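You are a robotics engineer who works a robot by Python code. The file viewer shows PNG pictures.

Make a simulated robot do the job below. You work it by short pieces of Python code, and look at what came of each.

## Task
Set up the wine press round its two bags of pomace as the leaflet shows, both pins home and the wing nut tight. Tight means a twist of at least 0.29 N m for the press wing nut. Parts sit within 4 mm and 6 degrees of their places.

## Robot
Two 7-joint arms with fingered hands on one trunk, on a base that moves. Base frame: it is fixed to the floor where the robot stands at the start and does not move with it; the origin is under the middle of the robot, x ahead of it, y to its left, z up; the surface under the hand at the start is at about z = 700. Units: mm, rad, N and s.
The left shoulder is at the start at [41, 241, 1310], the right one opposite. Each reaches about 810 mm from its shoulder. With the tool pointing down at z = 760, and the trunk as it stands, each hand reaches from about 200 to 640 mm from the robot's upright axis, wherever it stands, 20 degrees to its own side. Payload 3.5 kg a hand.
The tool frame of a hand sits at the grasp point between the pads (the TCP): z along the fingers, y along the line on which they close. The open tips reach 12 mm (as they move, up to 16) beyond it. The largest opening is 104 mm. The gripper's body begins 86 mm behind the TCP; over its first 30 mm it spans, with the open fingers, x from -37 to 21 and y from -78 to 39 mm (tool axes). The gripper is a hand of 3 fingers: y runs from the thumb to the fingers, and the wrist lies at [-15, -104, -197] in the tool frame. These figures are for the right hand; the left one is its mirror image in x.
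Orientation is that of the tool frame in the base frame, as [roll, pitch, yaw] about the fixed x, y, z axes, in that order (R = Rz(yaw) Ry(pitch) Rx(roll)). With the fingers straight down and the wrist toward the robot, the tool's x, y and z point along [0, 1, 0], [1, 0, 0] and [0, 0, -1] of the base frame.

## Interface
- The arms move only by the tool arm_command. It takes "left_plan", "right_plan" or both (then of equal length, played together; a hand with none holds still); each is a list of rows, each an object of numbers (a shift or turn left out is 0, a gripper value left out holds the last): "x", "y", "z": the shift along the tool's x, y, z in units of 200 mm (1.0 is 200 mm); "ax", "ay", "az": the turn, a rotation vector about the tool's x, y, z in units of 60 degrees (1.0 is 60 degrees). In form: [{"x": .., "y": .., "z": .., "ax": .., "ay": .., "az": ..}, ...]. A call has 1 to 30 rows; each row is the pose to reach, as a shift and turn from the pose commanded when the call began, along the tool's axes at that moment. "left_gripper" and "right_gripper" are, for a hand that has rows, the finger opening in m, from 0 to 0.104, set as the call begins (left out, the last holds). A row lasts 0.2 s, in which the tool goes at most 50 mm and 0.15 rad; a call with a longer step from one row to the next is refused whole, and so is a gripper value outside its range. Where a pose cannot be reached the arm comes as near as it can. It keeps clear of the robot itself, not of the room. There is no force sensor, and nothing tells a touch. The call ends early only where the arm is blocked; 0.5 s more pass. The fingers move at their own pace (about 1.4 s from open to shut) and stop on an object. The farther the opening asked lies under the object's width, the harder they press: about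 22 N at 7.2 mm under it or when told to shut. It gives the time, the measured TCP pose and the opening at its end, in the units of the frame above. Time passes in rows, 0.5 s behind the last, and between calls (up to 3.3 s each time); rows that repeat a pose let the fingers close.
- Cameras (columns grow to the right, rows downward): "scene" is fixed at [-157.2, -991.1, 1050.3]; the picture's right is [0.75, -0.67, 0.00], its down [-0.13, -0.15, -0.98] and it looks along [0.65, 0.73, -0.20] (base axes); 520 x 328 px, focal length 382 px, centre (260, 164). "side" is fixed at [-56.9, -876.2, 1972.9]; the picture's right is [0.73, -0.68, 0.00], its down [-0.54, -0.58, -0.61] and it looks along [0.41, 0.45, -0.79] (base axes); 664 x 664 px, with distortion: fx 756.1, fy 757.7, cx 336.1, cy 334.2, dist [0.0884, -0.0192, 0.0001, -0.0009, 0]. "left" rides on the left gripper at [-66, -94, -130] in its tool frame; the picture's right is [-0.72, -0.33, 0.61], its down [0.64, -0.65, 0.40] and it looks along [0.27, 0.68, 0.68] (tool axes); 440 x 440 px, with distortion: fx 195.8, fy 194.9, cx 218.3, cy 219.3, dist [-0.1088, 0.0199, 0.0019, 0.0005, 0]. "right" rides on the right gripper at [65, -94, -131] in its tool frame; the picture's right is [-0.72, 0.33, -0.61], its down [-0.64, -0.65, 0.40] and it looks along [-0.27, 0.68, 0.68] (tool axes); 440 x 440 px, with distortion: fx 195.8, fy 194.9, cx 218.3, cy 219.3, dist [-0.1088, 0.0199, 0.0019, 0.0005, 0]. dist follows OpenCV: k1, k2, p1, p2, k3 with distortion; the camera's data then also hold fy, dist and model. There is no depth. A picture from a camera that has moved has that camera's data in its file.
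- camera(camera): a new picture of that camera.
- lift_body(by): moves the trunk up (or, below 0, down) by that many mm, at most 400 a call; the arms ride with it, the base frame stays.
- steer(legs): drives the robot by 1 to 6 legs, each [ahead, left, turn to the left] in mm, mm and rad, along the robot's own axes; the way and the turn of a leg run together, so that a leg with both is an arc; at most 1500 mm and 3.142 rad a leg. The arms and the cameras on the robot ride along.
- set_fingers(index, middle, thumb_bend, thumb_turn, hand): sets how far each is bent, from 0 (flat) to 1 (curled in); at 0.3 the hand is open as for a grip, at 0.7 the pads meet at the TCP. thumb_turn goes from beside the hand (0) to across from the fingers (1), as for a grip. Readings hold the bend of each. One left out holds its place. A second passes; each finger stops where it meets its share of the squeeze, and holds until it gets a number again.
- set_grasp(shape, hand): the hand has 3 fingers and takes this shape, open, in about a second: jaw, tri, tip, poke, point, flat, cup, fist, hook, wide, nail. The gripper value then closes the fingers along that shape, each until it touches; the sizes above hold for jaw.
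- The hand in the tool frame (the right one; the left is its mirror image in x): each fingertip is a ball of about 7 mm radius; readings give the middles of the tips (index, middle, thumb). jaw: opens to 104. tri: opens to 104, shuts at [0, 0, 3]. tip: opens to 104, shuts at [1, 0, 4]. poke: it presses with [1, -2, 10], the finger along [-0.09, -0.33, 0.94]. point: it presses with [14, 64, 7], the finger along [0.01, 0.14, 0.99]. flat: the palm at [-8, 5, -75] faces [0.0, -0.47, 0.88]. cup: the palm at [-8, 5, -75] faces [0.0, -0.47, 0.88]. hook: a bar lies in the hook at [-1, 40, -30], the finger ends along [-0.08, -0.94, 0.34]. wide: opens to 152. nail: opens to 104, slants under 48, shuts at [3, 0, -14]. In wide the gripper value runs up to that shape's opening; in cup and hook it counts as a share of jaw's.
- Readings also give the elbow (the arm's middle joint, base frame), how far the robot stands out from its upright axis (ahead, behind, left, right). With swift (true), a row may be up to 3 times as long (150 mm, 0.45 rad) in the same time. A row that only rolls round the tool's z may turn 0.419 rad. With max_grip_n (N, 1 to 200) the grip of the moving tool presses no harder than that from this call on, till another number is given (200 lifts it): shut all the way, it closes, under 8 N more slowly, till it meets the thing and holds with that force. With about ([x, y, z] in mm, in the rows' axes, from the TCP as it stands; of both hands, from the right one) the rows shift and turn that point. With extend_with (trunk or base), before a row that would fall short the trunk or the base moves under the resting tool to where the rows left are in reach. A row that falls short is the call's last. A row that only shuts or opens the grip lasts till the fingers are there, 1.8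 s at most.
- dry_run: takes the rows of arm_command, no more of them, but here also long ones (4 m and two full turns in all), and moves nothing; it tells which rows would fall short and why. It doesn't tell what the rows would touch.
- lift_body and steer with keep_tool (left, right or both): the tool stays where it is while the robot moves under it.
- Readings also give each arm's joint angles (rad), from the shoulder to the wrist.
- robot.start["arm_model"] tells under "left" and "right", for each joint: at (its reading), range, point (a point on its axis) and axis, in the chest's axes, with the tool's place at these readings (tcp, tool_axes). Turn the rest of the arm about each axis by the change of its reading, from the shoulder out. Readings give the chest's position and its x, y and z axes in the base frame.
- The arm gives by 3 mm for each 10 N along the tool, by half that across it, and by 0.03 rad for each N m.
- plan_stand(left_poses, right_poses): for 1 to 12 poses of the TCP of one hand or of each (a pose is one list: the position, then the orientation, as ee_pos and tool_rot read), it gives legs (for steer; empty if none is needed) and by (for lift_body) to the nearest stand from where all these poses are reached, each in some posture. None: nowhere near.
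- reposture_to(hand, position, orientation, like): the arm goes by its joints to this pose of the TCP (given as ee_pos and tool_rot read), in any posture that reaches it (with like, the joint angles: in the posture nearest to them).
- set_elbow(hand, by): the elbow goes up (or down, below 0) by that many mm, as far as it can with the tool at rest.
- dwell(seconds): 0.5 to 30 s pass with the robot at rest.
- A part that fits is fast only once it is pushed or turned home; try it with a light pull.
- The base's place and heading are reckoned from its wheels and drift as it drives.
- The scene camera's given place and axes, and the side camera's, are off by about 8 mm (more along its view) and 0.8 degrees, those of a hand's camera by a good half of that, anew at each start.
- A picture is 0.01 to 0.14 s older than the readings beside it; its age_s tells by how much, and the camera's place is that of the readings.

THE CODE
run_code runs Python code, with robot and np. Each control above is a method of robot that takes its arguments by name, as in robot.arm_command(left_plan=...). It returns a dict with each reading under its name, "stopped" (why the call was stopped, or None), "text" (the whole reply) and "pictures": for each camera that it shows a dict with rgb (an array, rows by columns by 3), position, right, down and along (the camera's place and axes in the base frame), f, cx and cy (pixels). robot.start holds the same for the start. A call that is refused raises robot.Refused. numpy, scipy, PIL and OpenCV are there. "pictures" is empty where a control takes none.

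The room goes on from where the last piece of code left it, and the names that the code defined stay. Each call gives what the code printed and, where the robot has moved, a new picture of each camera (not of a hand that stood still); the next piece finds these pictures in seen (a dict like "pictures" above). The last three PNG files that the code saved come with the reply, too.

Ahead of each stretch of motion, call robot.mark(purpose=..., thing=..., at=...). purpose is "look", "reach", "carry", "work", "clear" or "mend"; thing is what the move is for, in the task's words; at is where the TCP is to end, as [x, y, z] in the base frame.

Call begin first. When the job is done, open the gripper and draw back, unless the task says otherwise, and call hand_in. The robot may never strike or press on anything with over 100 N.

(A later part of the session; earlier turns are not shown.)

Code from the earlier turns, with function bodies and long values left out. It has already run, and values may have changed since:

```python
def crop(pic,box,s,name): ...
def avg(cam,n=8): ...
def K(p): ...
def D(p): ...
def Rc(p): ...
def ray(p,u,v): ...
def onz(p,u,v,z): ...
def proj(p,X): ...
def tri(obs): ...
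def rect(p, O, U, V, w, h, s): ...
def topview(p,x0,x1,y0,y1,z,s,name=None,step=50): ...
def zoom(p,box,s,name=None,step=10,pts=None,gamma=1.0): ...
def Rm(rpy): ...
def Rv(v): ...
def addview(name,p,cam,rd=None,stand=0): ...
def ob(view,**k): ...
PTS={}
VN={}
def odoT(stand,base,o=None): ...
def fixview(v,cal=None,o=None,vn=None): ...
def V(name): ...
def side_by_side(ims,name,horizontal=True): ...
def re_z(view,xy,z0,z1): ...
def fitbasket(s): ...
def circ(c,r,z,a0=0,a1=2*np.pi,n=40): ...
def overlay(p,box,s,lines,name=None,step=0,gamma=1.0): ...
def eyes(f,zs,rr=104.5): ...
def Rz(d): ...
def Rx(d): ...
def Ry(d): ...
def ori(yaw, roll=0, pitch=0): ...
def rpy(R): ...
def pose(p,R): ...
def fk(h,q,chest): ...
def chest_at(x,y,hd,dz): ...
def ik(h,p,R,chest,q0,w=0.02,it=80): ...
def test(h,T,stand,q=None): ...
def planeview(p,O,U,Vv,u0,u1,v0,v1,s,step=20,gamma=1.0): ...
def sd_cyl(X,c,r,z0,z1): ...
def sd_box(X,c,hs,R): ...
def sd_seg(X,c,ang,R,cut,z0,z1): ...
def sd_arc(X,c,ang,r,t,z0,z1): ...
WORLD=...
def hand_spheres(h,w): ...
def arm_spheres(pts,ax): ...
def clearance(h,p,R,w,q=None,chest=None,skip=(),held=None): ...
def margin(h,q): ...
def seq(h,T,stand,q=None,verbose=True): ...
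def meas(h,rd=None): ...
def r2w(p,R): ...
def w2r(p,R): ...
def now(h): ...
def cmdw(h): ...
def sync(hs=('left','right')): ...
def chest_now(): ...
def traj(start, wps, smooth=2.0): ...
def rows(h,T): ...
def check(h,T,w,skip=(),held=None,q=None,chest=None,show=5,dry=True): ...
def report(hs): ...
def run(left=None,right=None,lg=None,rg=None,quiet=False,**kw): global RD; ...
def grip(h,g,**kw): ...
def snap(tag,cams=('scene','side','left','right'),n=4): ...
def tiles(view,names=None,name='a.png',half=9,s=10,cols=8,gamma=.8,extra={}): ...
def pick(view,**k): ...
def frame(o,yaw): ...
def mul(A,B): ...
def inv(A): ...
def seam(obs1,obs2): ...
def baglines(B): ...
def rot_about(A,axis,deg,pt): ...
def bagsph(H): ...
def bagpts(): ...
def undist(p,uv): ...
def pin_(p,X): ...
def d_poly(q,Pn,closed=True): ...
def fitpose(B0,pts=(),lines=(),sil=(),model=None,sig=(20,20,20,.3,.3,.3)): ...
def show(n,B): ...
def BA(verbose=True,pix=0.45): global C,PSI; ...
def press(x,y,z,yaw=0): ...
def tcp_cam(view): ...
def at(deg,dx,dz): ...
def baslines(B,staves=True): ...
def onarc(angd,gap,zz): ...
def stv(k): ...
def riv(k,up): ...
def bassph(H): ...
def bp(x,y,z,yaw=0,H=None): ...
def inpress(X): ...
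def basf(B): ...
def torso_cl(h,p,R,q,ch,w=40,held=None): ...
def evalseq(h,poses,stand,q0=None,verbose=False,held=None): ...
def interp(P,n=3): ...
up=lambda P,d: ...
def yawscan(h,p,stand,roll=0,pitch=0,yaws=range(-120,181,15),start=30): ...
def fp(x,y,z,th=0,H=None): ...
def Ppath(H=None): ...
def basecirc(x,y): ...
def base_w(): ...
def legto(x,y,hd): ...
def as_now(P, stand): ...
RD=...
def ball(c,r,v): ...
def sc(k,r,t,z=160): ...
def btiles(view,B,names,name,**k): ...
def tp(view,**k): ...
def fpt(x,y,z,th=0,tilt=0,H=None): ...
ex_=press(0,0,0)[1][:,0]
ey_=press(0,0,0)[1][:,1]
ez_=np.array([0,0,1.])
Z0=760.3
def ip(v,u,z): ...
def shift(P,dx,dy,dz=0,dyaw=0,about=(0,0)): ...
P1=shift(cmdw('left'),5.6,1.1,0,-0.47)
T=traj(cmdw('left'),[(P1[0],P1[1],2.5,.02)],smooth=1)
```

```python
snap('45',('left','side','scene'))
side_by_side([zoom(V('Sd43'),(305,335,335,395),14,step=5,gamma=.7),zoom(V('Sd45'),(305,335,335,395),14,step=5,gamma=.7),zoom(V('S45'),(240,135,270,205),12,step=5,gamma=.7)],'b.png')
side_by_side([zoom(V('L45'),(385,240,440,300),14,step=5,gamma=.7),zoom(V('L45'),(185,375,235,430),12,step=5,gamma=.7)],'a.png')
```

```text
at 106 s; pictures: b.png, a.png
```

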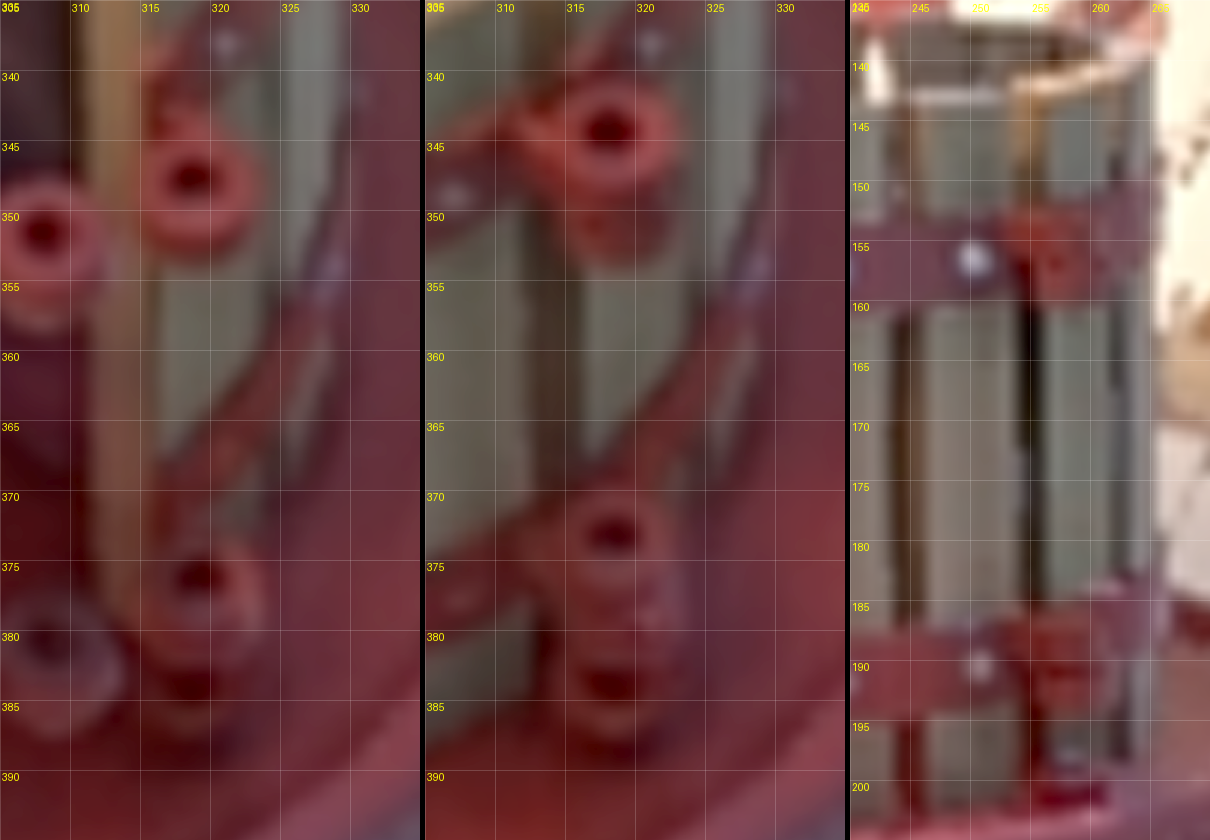

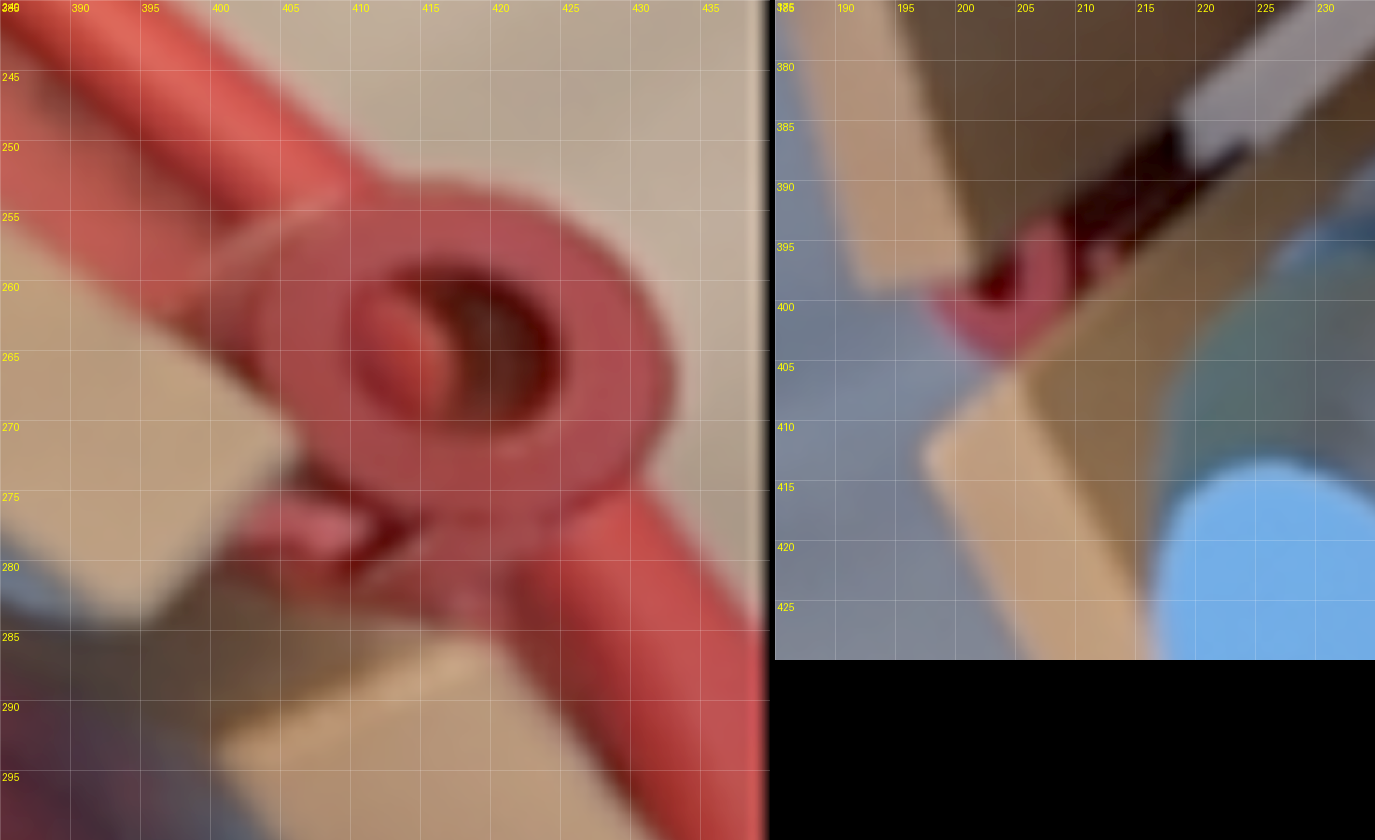

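```python
def ipz(v,u,z): return inpress(onz(V(v),u[0],u[1],z)).round(1)[:2]
print('R front up',ipz('Sd45',(318.2,344.5),894),'low',ipz('Sd45',(318.5,373.2),804))
print('R back up',ipz('Sd45',(318.8,347.8),885),'low',ipz('Sd45',(319.1,376.3),795),'sock',ipz('Sd45',(318.4,383.3),770.2))
print('L back up',ipz('L45',(417.7,265.0),894),'front up',ipz('L45',(413.9,265.0),885))
print('R front up (L45)',ipz('L45',(202.8,397.5),894))
```

```text
R front up [  -0.1 -104.2] low [   0.1 -103.8]
R back up [   0.2 -105.3] low [   0.3 -105.2] sock [  -0.2 -103.5]
L back up [  0.5 102.5] front up [  0.4 102.9]
R front up (L45) [   1.  -104.8]
at 106 s; pictures: none, as the robot has not moved
```

```python
robot.mark(purpose='clear',thing='front basket half',at=cmdw('left')[0].round(0).tolist())
grip('left',32)
snap('46',('left','side','scene'))
side_by_side([zoom(V('Sd45'),(305,335,335,395),14,step=5,gamma=.7),zoom(V('Sd46'),(305,335,335,395),14,step=5,gamma=.7),zoom(V('S46'),(240,135,270,205),12,step=5,gamma=.7)],'b.png')
side_by_side([zoom(V('L46'),(385,240,440,300),14,step=5,gamma=.7),zoom(V('L46'),(185,375,235,430),12,step=5,gamma=.7)],'a.png')
side_by_side([zoom(V('Sd46'),(375,335,425,430),9,step=5,gamma=.7),zoom(V('S46'),(295,148,335,235),10,step=5,gamma=.7),zoom(V('L37'),(220,125,275,200),10,step=5,gamma=.7)],'c.png')
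```

```text
left at [ 398.1 -171.1  909.1] off cmd [ 0.1 -0.7  0.6] rot deg [ 0.07 -0.34  0.09] grip 30.3 q [ 1.03  1.49 -1.62  2.03  1.57 -1.26 -2.3 ] elbow [305.4, 5.5, 1281.9]
t 107.4 chest [57.5, -476.5, 1312.0] [34.4, -469.6, -0.353]
at 107 s; pictures: scene, left, side, b.png, a.png, c.png
```

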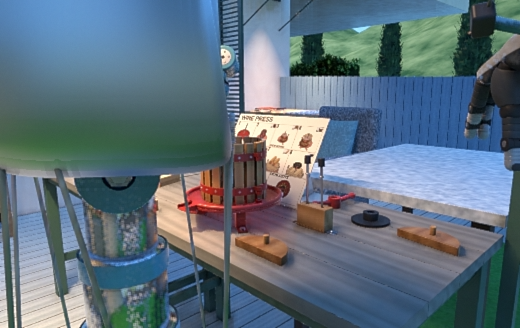

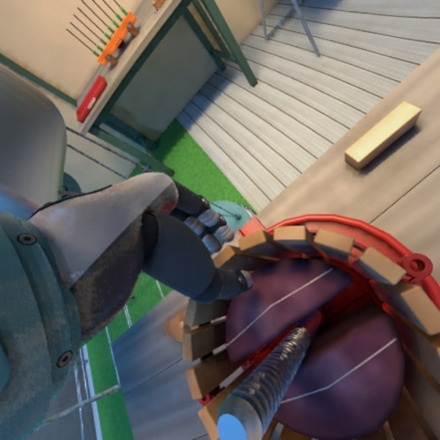

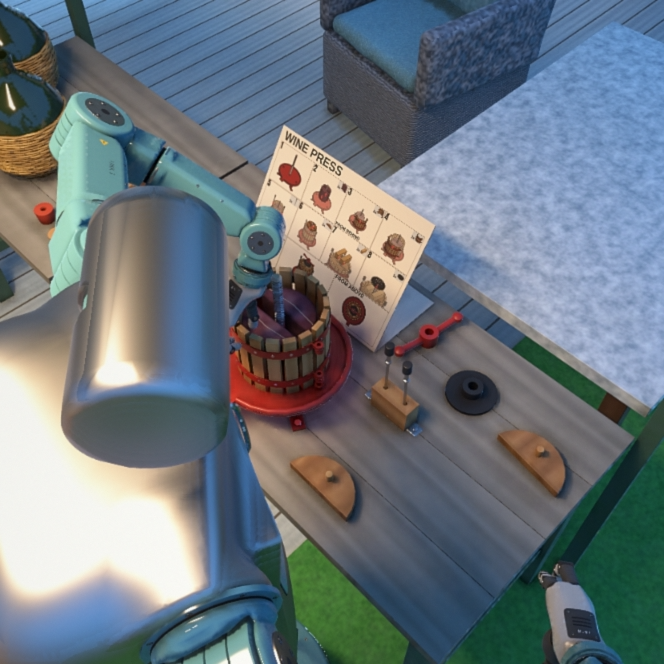

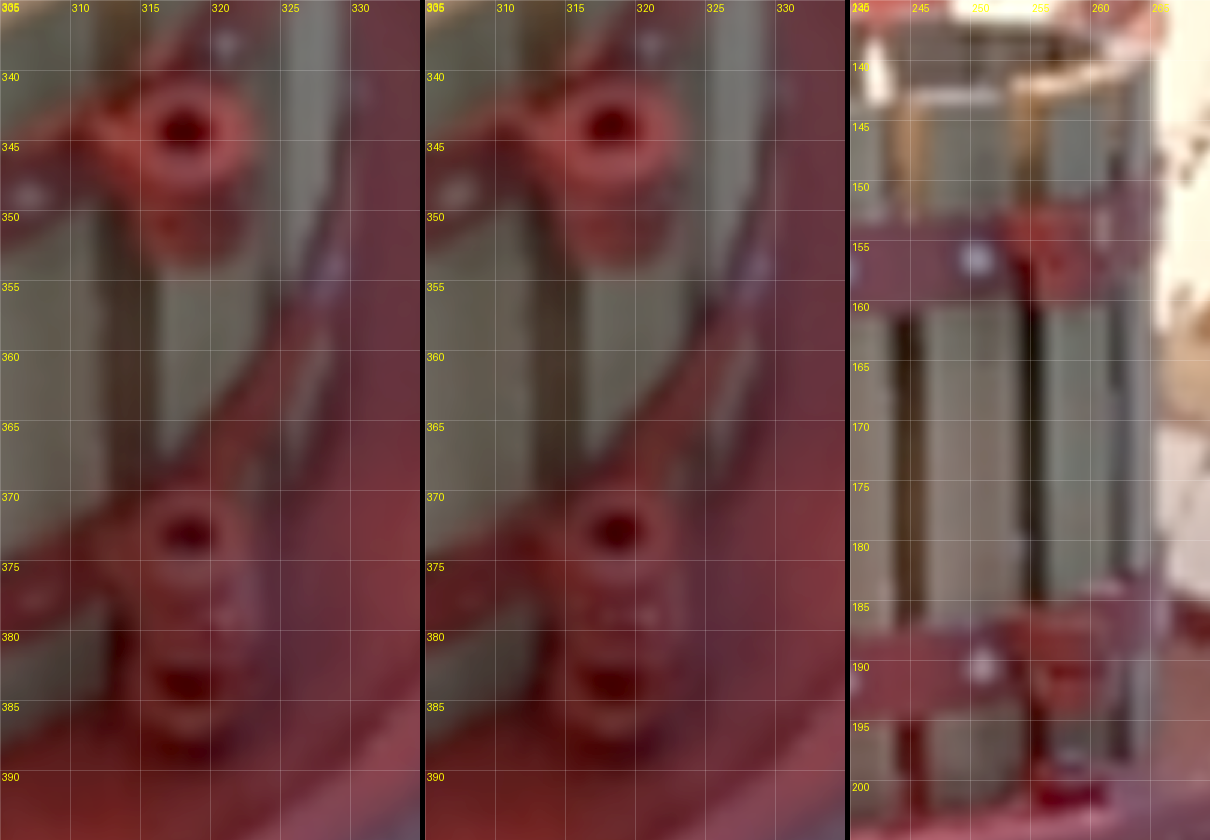

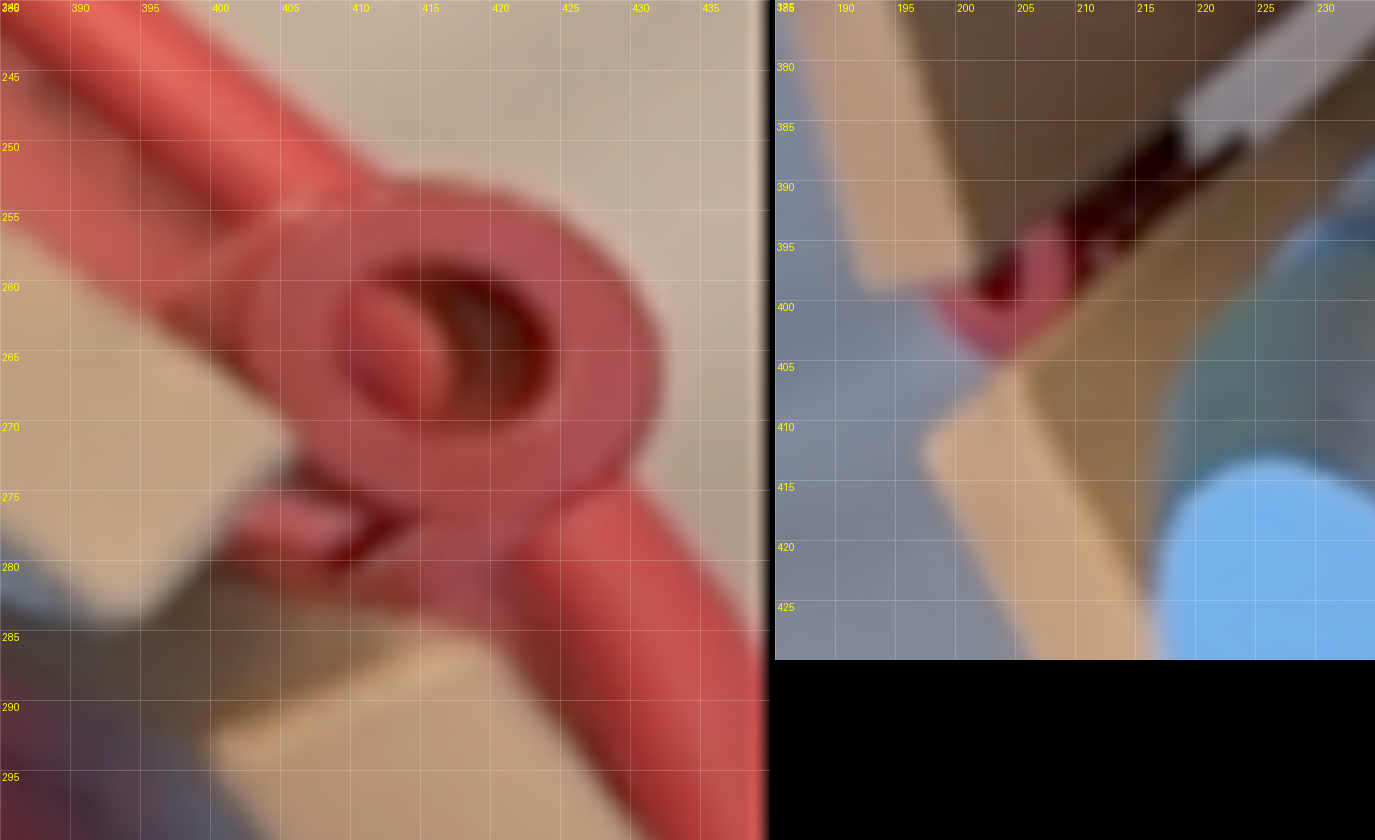

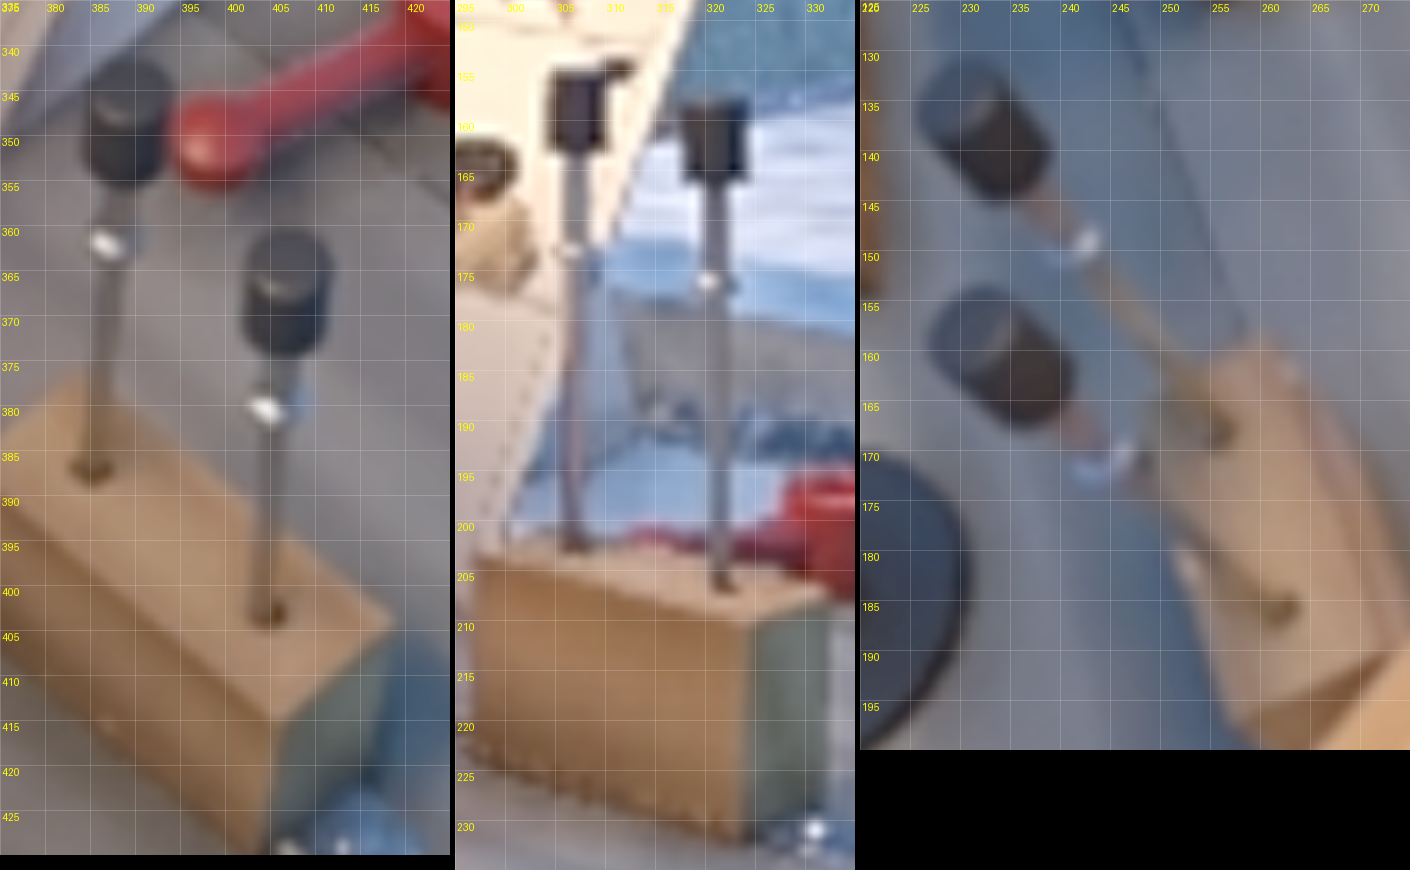

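```python
BF=press(0.4,-0.5,760.5,180); WORLD['basR']=basf(BF)
def tilt_to(R,axis_down):
    z=R[:,2]; a=np.array(axis_down,float); a/=np.linalg.norm(a); v=np.cross(z,a); s=np.linalg.norm(v)
    return R if s<1e-9 else Rv(v/s*np.arctan2(s,z@a))@R
def pinpose(top,bot,yaw=-60,depth=5.5,off=(2.5,1.3)):
    R=tilt_to(ori(yaw),np.array(bot)-np.array(top)); return np.array(top)+R@np.array([-off[0],-off[1],depth]),R
G2=pinpose(PTS['h2'],PTS['ph2']); print(G2[0],PTS['h2'],PTS['ph2'])
L0=cmdw('left')
pre=(G2[0]-G2[1][:,2]*38,G2[1])
T=traj(L0,[(L0[0]+[0,0,30],L0[1],15),((415,-230,955),ori(-150,0,6),36,.14),((480,-335,950),ori(-100,0,3),40,.14),(pre[0],pre[1],36,.14)],smooth=2)
check('left',T,32,show=6)
robot.mark(purpose='reach',thing='pin',at=G2[0].round(0).tolist())
run(left=T)
```

```text
[ 572.19  -407.207  882.051] [ 574.793 -406.888  887.647] [ 579.69  -411.401  759.813]
left 20 rows; ik err 0.0 margin 0.44 q [ 0.85  1.04 -1.22  1.76  1.09 -0.62  0.04] [('fingers-basR', 8, 0), ('fingers-bagF', 23, 0), ('fingers-pin2', 26, 18), ('fingers-basB', 29, 10), ('fingers-pin1', 36, 19), ('fingers-spindle', 39, 4)]
dry: every row is in reach
left fingertips at the last pose, as now bent (base frame): [[573.0, -422.0, 918.0], [588.0, -414.0, 919.0], [555.0, -378.0, 917.0]]
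left at [ 569.9 -406.1  922.3] off cmd [-0.9 -0.2  2.3] rot deg [-0.06 -0.    0.06] grip 30.4 q [ 1.14  1.06 -1.6   1.77  1.08 -0.5   0.19] elbow [389.6, -77.2, 1227.5]
t 112.0 chest [58.2, -477.4, 1310.8] [34.4, -469.6, -0.353]
at 112 s; pictures: scene, left, side
```

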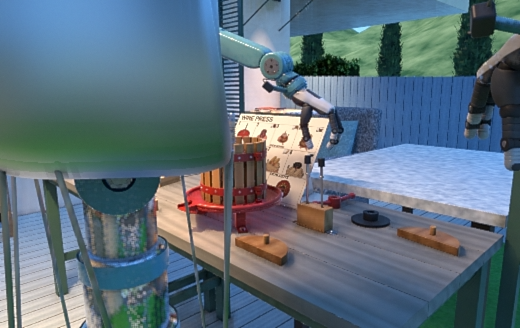

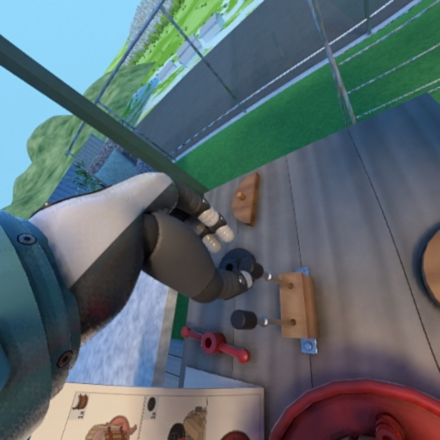

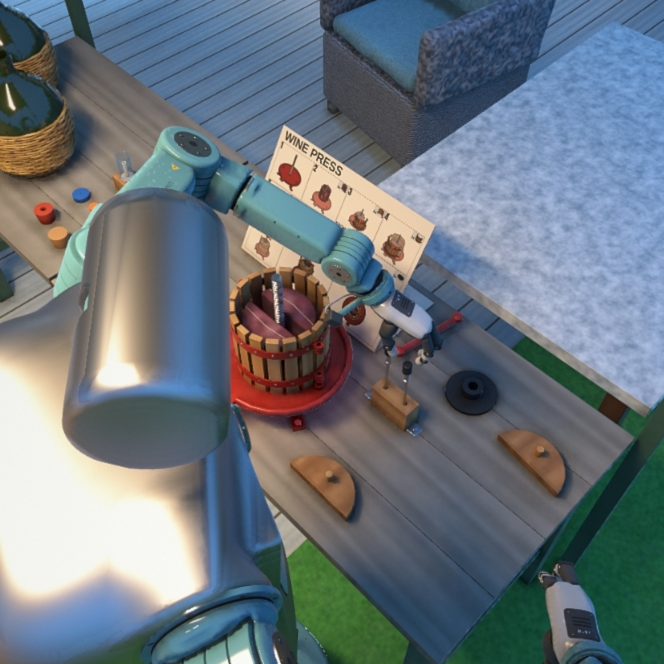

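```python
snap('47',('left','side','scene'))
def pinlines(top,bot,L=180):
    a=np.array(bot,float)-top; a/=np.linalg.norm(a); u=np.cross(a,[0,1.,0]);u/=np.linalg.norm(u);w=np.cross(a,u);t=np.linspace(0,2*np.pi,25)
    c=lambda d,r:top+a*d+r*(np.outer(np.cos(t),u)+np.outer(np.sin(t),w))
    return [c(0,7.5),c(20,7.5),c(47,6),np.array([top,top+a*L])]
overlay(V('L47'),(200,210,380,400),6,pinlines(PTS['h2'],PTS['ph2'],128)+pinlines(PTS['h1'],PTS['ph1'],128),'a.png',step=10,gamma=.7)
tiles('L47',['h1','h2','ph1','ph2','hnr','hfr','hnl','disc','k1','k2','p1L','p1R','tnr','tfr','hub','ballN','ballF','bolt','BR','p2R'],'b.png',half=12,s=7,cols=7)
```

```text
at 112 s; pictures: a.png, b.png
```

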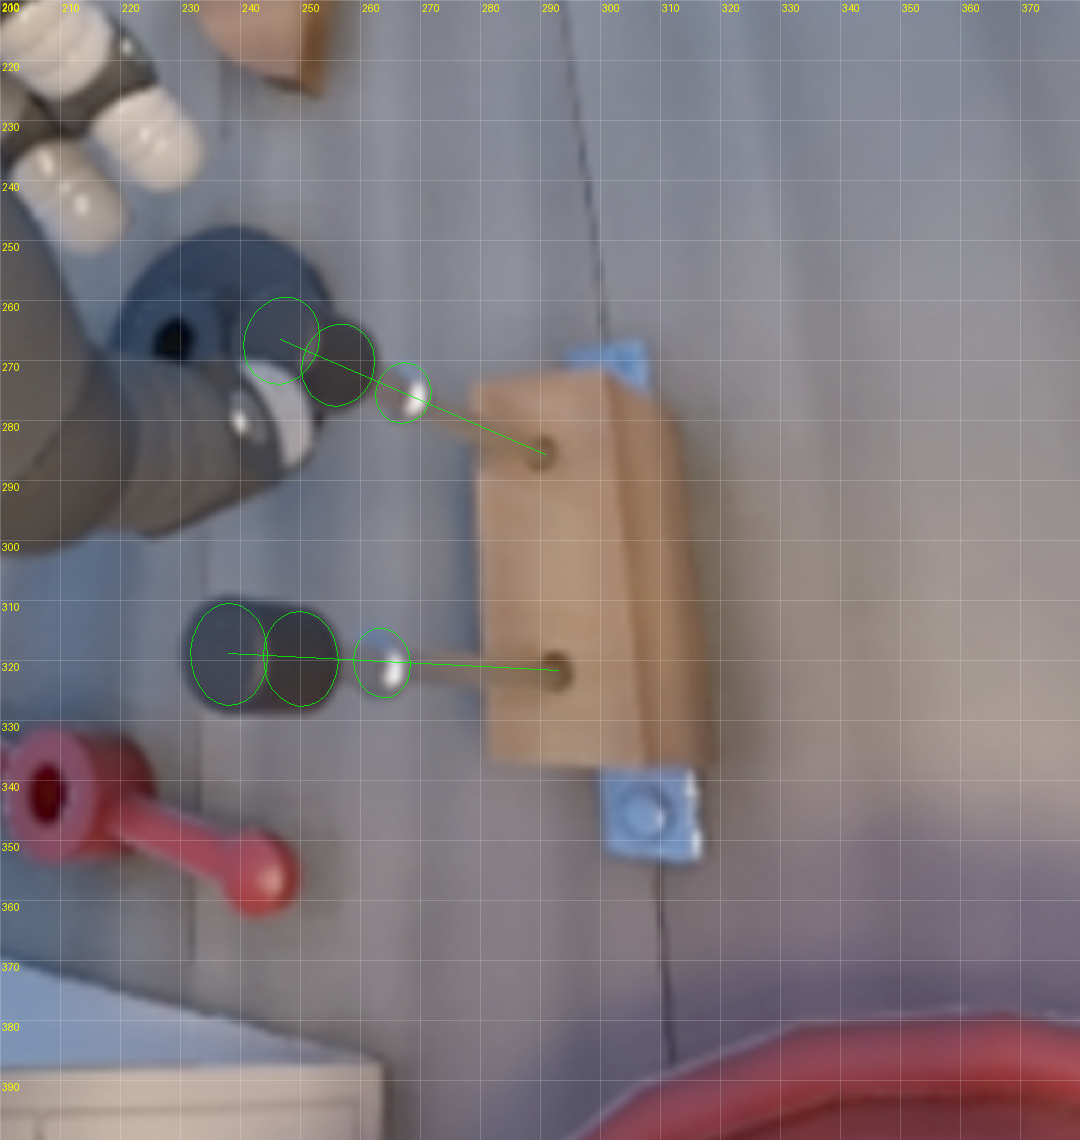

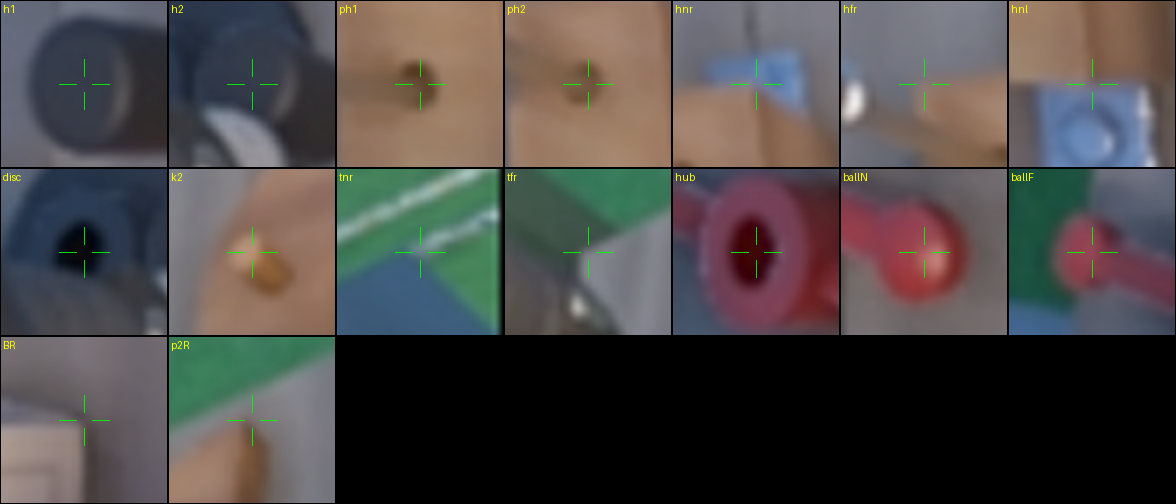

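```python
pick('L47',h1=(80,86),h2=(247,84),ph1=(416,86),ph2=(583,84),disc=(79,251),k2=(247,251),tnr=(413,250),tfr=(581,252),hub=(752,252),ballN=(920,253),ballF=(1087,252),BR=(81,424),hfr=(918,84))
BA(False); print(VN['L47'].round(4),tcp_cam('L47')[0]-cmdw('left')[0],now('left')[0]-cmdw('left')[0])
G2=pinpose(PTS['h2'],PTS['ph2'],depth=6.5); print(G2[0])
T=traj(cmdw('left'),[(G2[0],G2[1],14)],smooth=1)
robot.mark(purpose='reach',thing='pin',at=G2[0].round(0).tolist())
run(left=T)
snap('48',('left','side','scene'))
tips=np.array(RD['left_fingertips']); N=now('left'); tw=tips@N[1].T+N[0]
print('head top in tool',((PTS['h2']-N[0])@N[1]).round(1))
side_by_side([overlay(V(k),b,s,pinlines(PTS['h2'],PTS['ph2'],128)+[(ball(c,7,V(k)),(255,255,0,200)) for c in tw],gamma=.6) for k,b,s in(('L48',(195,215,270,290),8),('Sd48',(385,345,430,390),11),('S48',(300,140,342,182),11))],'a.png')
```

```text
rms px 0.25 big: [('R0', 'p1L', [1.3, -0.0]), ('L1', 'b1fr', [-1.2, 1.9])]
C [ 482.9 -169.2] 1.65 tip z 993.2 sock z 770.3
[-0.234 -0.098 -0.705  0.001  0.001 -0.001] [ 0.497 -0.873  3.152] [-0.855 -0.24   2.3  ]
[ 572.231 -407.369  881.101]
left at [ 571.1 -408.5  882.2] off cmd [-1.1 -1.1  1.1] rot deg [ 0.1  -0.01 -0.01] grip 30.4 q [ 1.07  1.   -1.61  1.67  1.05 -0.41  0.18] elbow [390.6, -89.3, 1210.5]
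t 113.1 chest [58.2, -477.4, 1310.8] [34.4, -469.5, -0.353]
head top in tool [ 4.   0.9 -5.4]
at 113 s; pictures: scene, left, side, a.png
```

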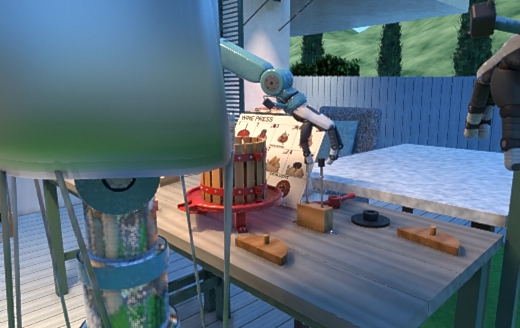

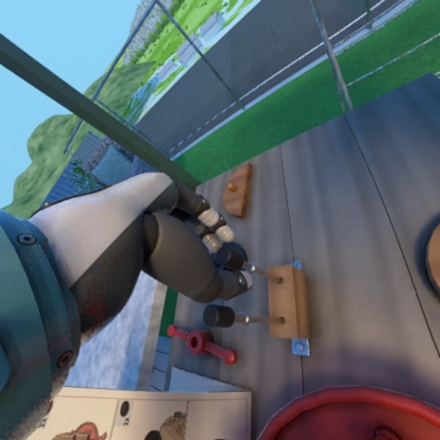

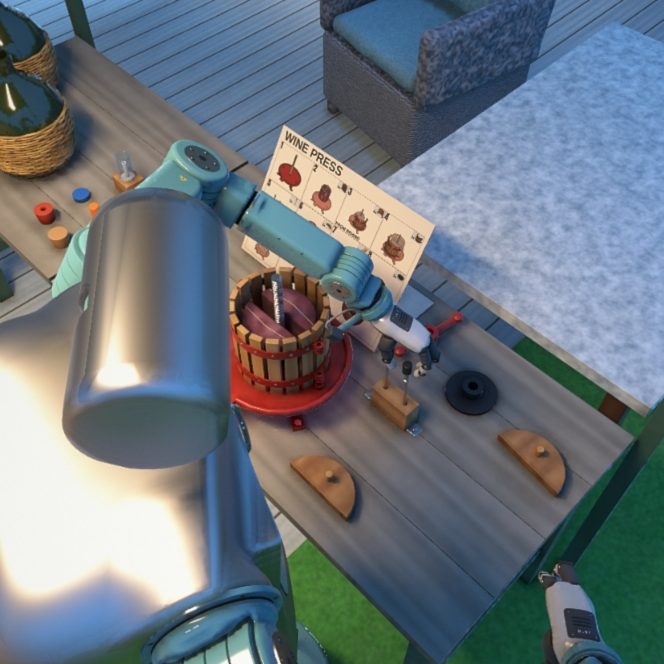

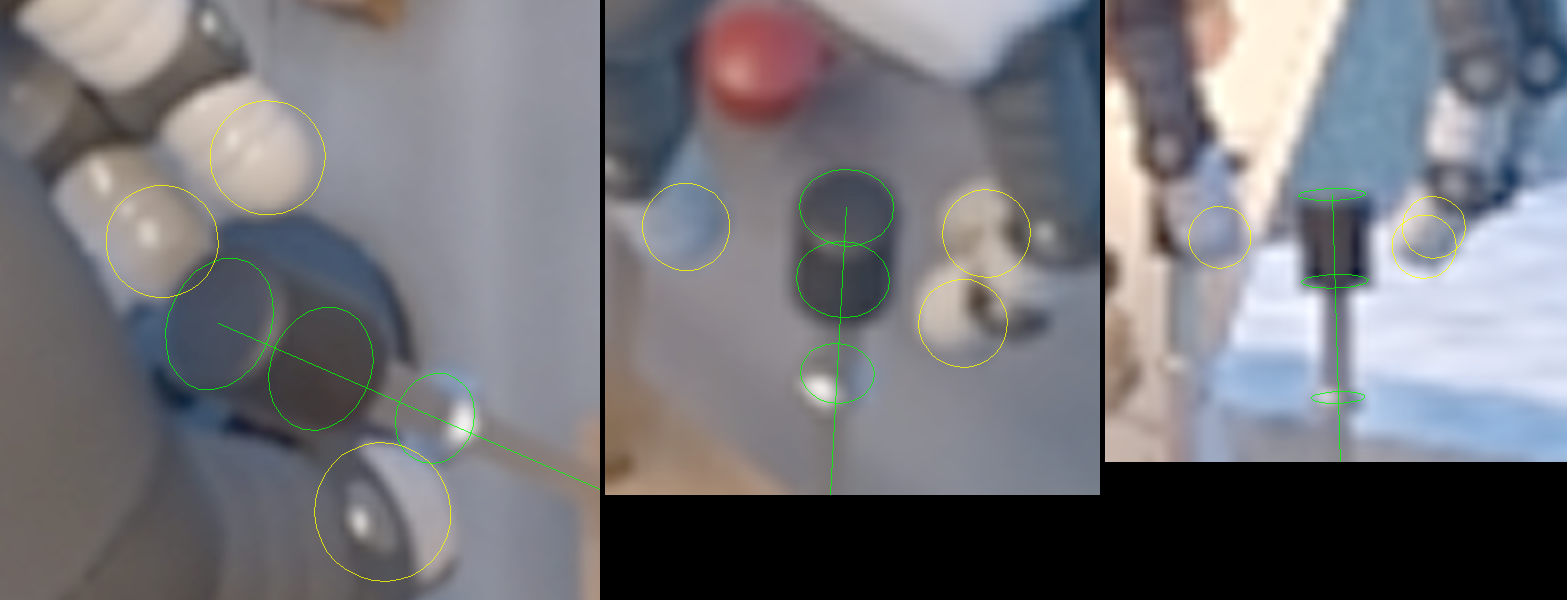

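```python
grip('left',0,max_grip_n=6)
print(RD['left_fingertips'])
p,R=cmdw('left')
if not RD['stopped'] and 6<RD['left_grip_width']<18:
    snap('49',('left','side','scene'))
    T=traj((p,R),[(p-R[:,2]*20,R,12),(p-R[:,2]*85,R,24)],smooth=1)
    robot.mark(purpose='carry',thing='pin',at=T[-1][0].round(0).tolist())
    run(left=T)
    print(RD['left_fingertips'])
```

```text
left at [ 571.2 -408.5  882.1] off cmd [-1.  -1.1  1. ] rot deg [-0.   -0.07  0.04] grip 10.4 q [ 1.07  1.   -1.61  1.67  1.05 -0.41  0.18] elbow [390.6, -89.3, 1210.5]
t 114.4 chest [58.2, -477.4, 1310.8] [34.4, -469.6, -0.353]
[[-5.6, 11.5, 3.8], [10.6, 12.3, 3.5], [-0.6, -12.8, 3.0]]
left at [ 566.9 -405.7  968.3] off cmd [-2.  -1.3  2.3] rot deg [-0.   -0.07  0.04] grip 10.3 q [ 1.24  1.13 -1.58  1.89  1.14 -0.59  0.19] elbow [384.7, -63.7, 1250.7]
t 116.0 chest [58.2, -477.4, 1310.5] [34.4, -469.6, -0.353]
[[-5.6, 11.5, 3.8], [12.0, 13.4, 4.1], [-0.5, -13.2, 3.3]]
at 116 s; pictures: scene, left, side
```

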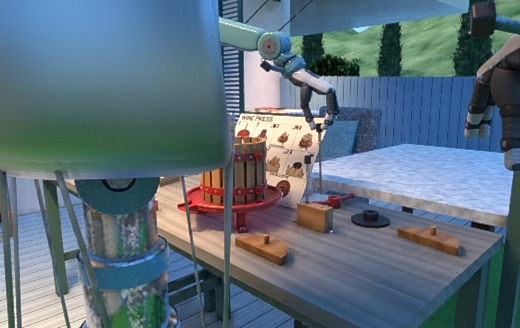

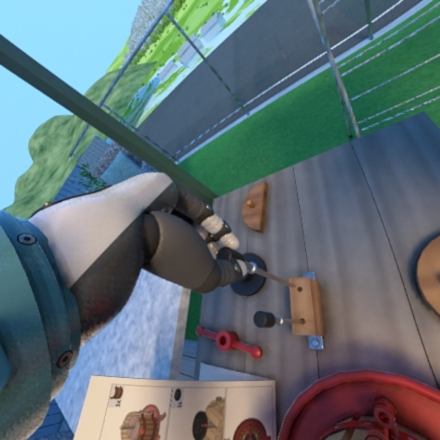

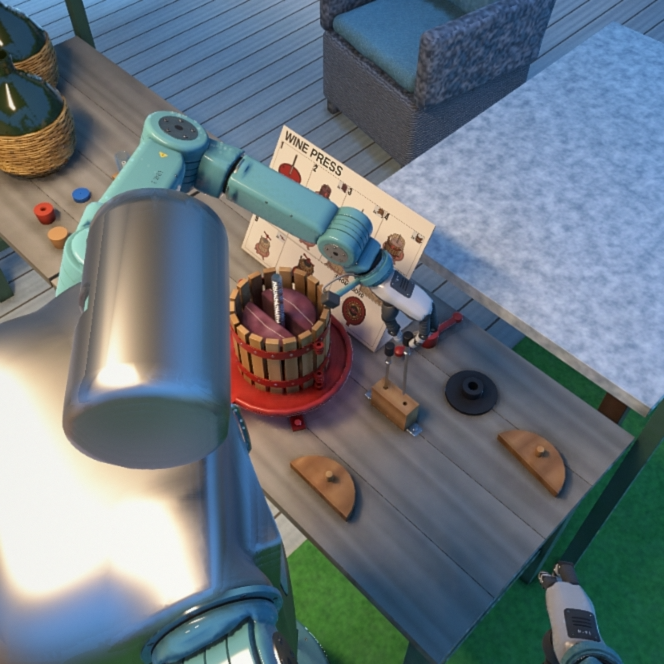

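```python
snap('50',('left','side','scene','right'))
N=now('left'); top=N[0]+N[1]@np.array([2.5,1.2,-5.5]); bot=top+N[1][:,2]*180
side_by_side([overlay(V(k),b,s,pinlines(top,bot,180),gamma=.7,step=10) for k,b,s in(('L50',(205,225,315,305),7),('Sd50',(392,325,422,405),10),('S50',(305,115,335,205),9))],'a.png')
side_by_side([zoom(V(k),b,s,gamma=.7,step=5) for k,b,s in(('L50',(265,262,305,302),14),('Sd50',(392,370,418,410),14),('S50',(310,175,335,210),16))],'b.png')
```

```text
at 116 s; pictures: a.png, b.png
```

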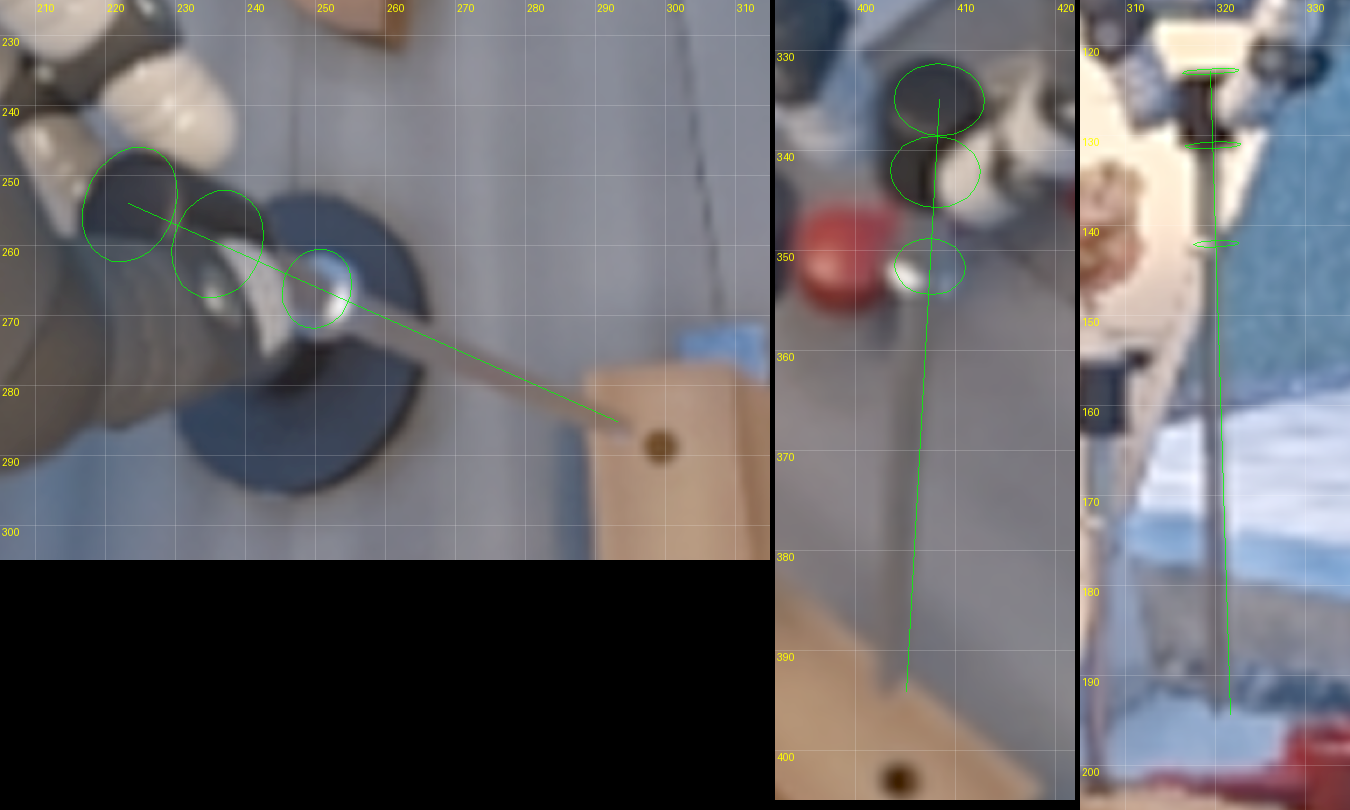

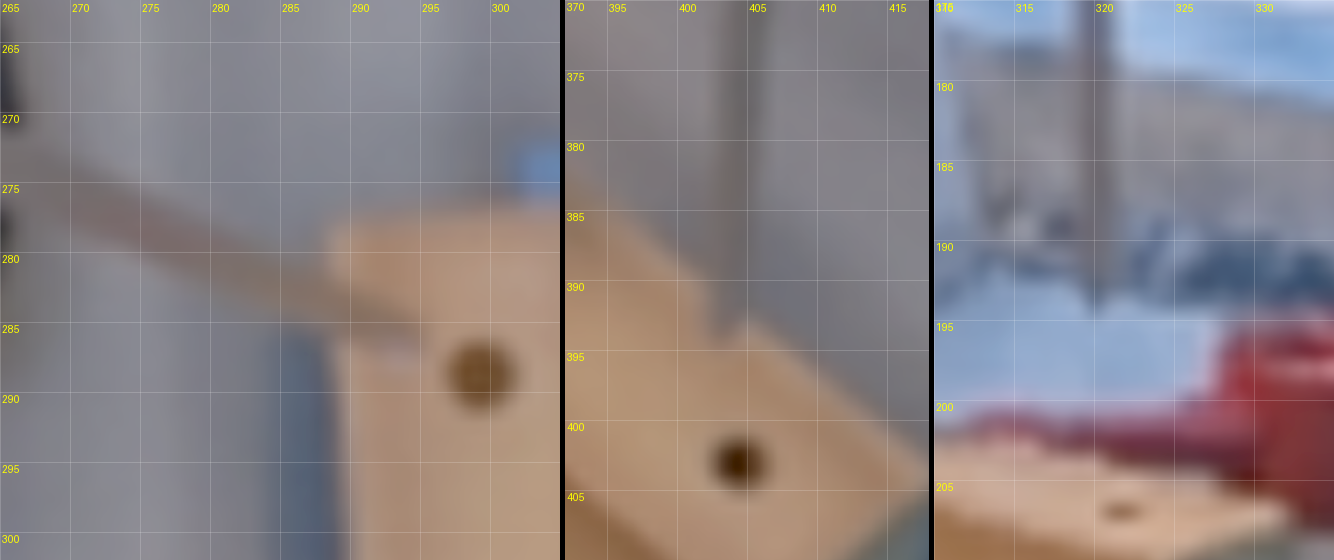

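```python
AXL=np.array([[0,0,-20.],[0,0,220.]])
def pinfit(N,pts=(),lines=()):
    B0=(N[0]+N[1]@np.array([2.5,1.2,-5.5]),N[1])
    return fitpose(B0,pts=[(v,np.array([0,0,d]),u) for v,d,u in pts],lines=[(v,AXL,us) for v,us in lines],sig=(3,3,3,.1,.1,.1))
PN=pinfit(now('left'),pts=[('L50',0,(223.3,254.5)),('Sd50',0,(408.2,334.8)),('Sd50',47,(406.9,351.7)),('L50',47,(249.9,266.7))],lines=[('L50',[(275,278.2),(290,284.6)]),('Sd50',[(404.6,372),(403.7,388)]),('S50',[(319.0,127),(319.9,180),(320.1,190)])])
HP=mul(inv(now('left')),PN); print('top in tool',HP[0].round(1),'axis in tool',HP[1][:,2].round(4))
def pin_tcp(tip,yaw=-60,axis=(0,0,-1),H=None,L=180):
    H=HP if H is None else H; R0=ori(yaw); a=R0@H[1][:,2]; t=np.array(axis,float); t/=np.linalg.norm(t)
    v=np.cross(a,t); s=np.linalg.norm(v); R=(Rv(v/s*np.arctan2(s,a@t)) if s>1e-9 else np.eye(3))@R0
    return np.array(tip)-R@(H[0]+H[1][:,2]*L),R
def pw(x,y,z): return press(x,y,z)[0]
def pinsph(H): return np.array([list(H[0]+H[1][:,2]*d)+[3.2] for d in np.linspace(50,178,17)])
a=pin_tcp(pw(8,-122,905)); b=pin_tcp(pw(0.4,-104.6,906))
T=traj(cmdw('left'),[(a[0],a[1],30),(b[0],b[1],9)],smooth=2)
check('left',T,10,skip=('pin2',),held=pinsph(HP),show=6)
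robot.mark(purpose='carry',thing='pin',at=T[-1][0].round(0).tolist())
run(left=T)
```

```text
res [-0.2 -0.1 -0.  -0.2 -0.1 -0.3  0.6  0.2  0.2 -0.2  0.4 -0.   0.4  0.1  0. ]
top in tool [ 2.5  0.7 -6.1] axis in tool [-0.005 -0.018  1.   ]
left 11 rows; ik err 0.0 margin 0.23 q [ 1.21  1.74 -1.33  2.28  1.63 -0.74 -0.2 ] [('held-basB', 8, 8), ('held-basR', 9, 8), ('held-pin1', 24, 2), ('held-holder', 36, 0), ('held-bagF', 40, 10), ('held-bagB', 41, 10)]
dry: every row is in reach
left fingertips at the last pose, as now bent (base frame): [[481.0, -281.0, 1077.0], [497.0, -273.0, 1077.0], [473.0, -257.0, 1078.0]]
left at [ 483.8 -274.8 1081.8] off cmd [-0.1 -0.3  2. ] rot deg [-0.07 -0.24 -0.05] grip 10.2 q [ 1.35  1.74 -1.45  2.28  1.62 -0.77 -0.2 ] elbow [246.0, 31.9, 1316.5]
t 118.4 chest [58.2, -477.4, 1310.5] [34.4, -469.6, -0.353]
at 118 s; pictures: scene, left, side
```

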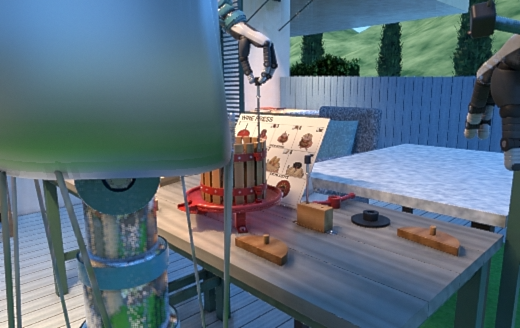

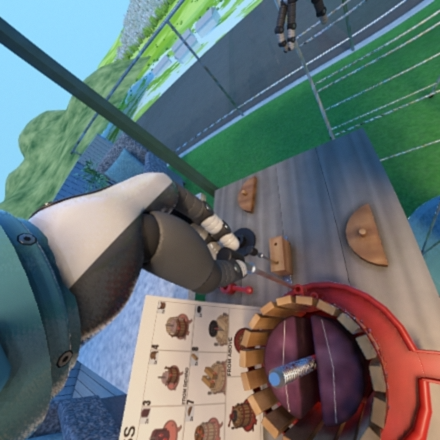

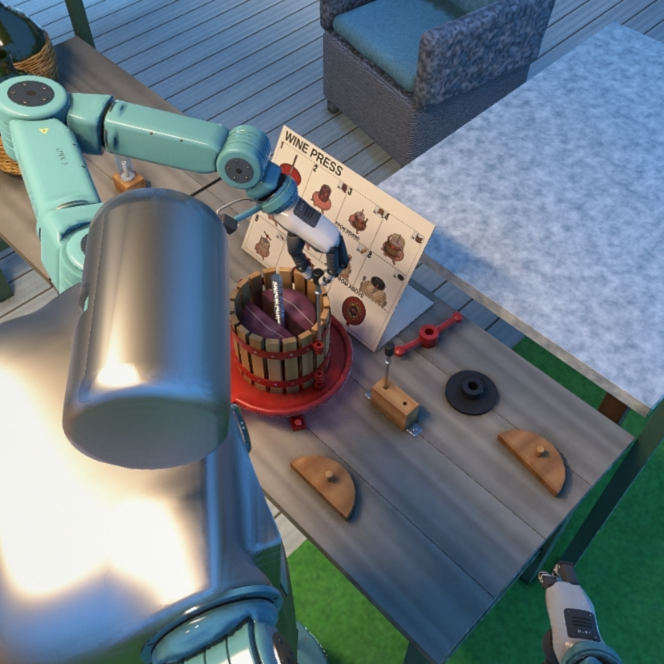

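```python
snap('51',('left','side','scene','right'))
PN=mul(now('left'),HP); top=PN[0]; bot=top+PN[1][:,2]*180; print(inpress(top).round(1),inpress(bot).round(1))
eyeR=[circ(pw(0.5,-104,0)[:2],r,z) for r in(4,8.5) for z in(894,)]
def around(k,X,h,w=None):
    u,v=proj(V(k),X)[0]; w=h if w is None else w; return (round(u-w),round(v-h),round(u+w),round(v+h))
side_by_side([overlay(V(k),around(k,(top+bot)/2,h,w),s,pinlines(top,bot,180)+eyeR,gamma=.7,step=10) for k,h,w,s in(('L51',45,55,7),('Sd51',52,18,9),('S51',52,16,9))],'a.png')
side_by_side([zoom(V(k),around(k,bot,h,w),s,gamma=.7,step=5) for k,h,w,s in(('L51',20,20,15),('Sd51',20,12,15),('S51',18,11,16))],'b.png')
```

```text
[   0.3 -104.9 1088. ] [   1.  -105.1  908. ]
at 118 s; pictures: a.png, b.png
```

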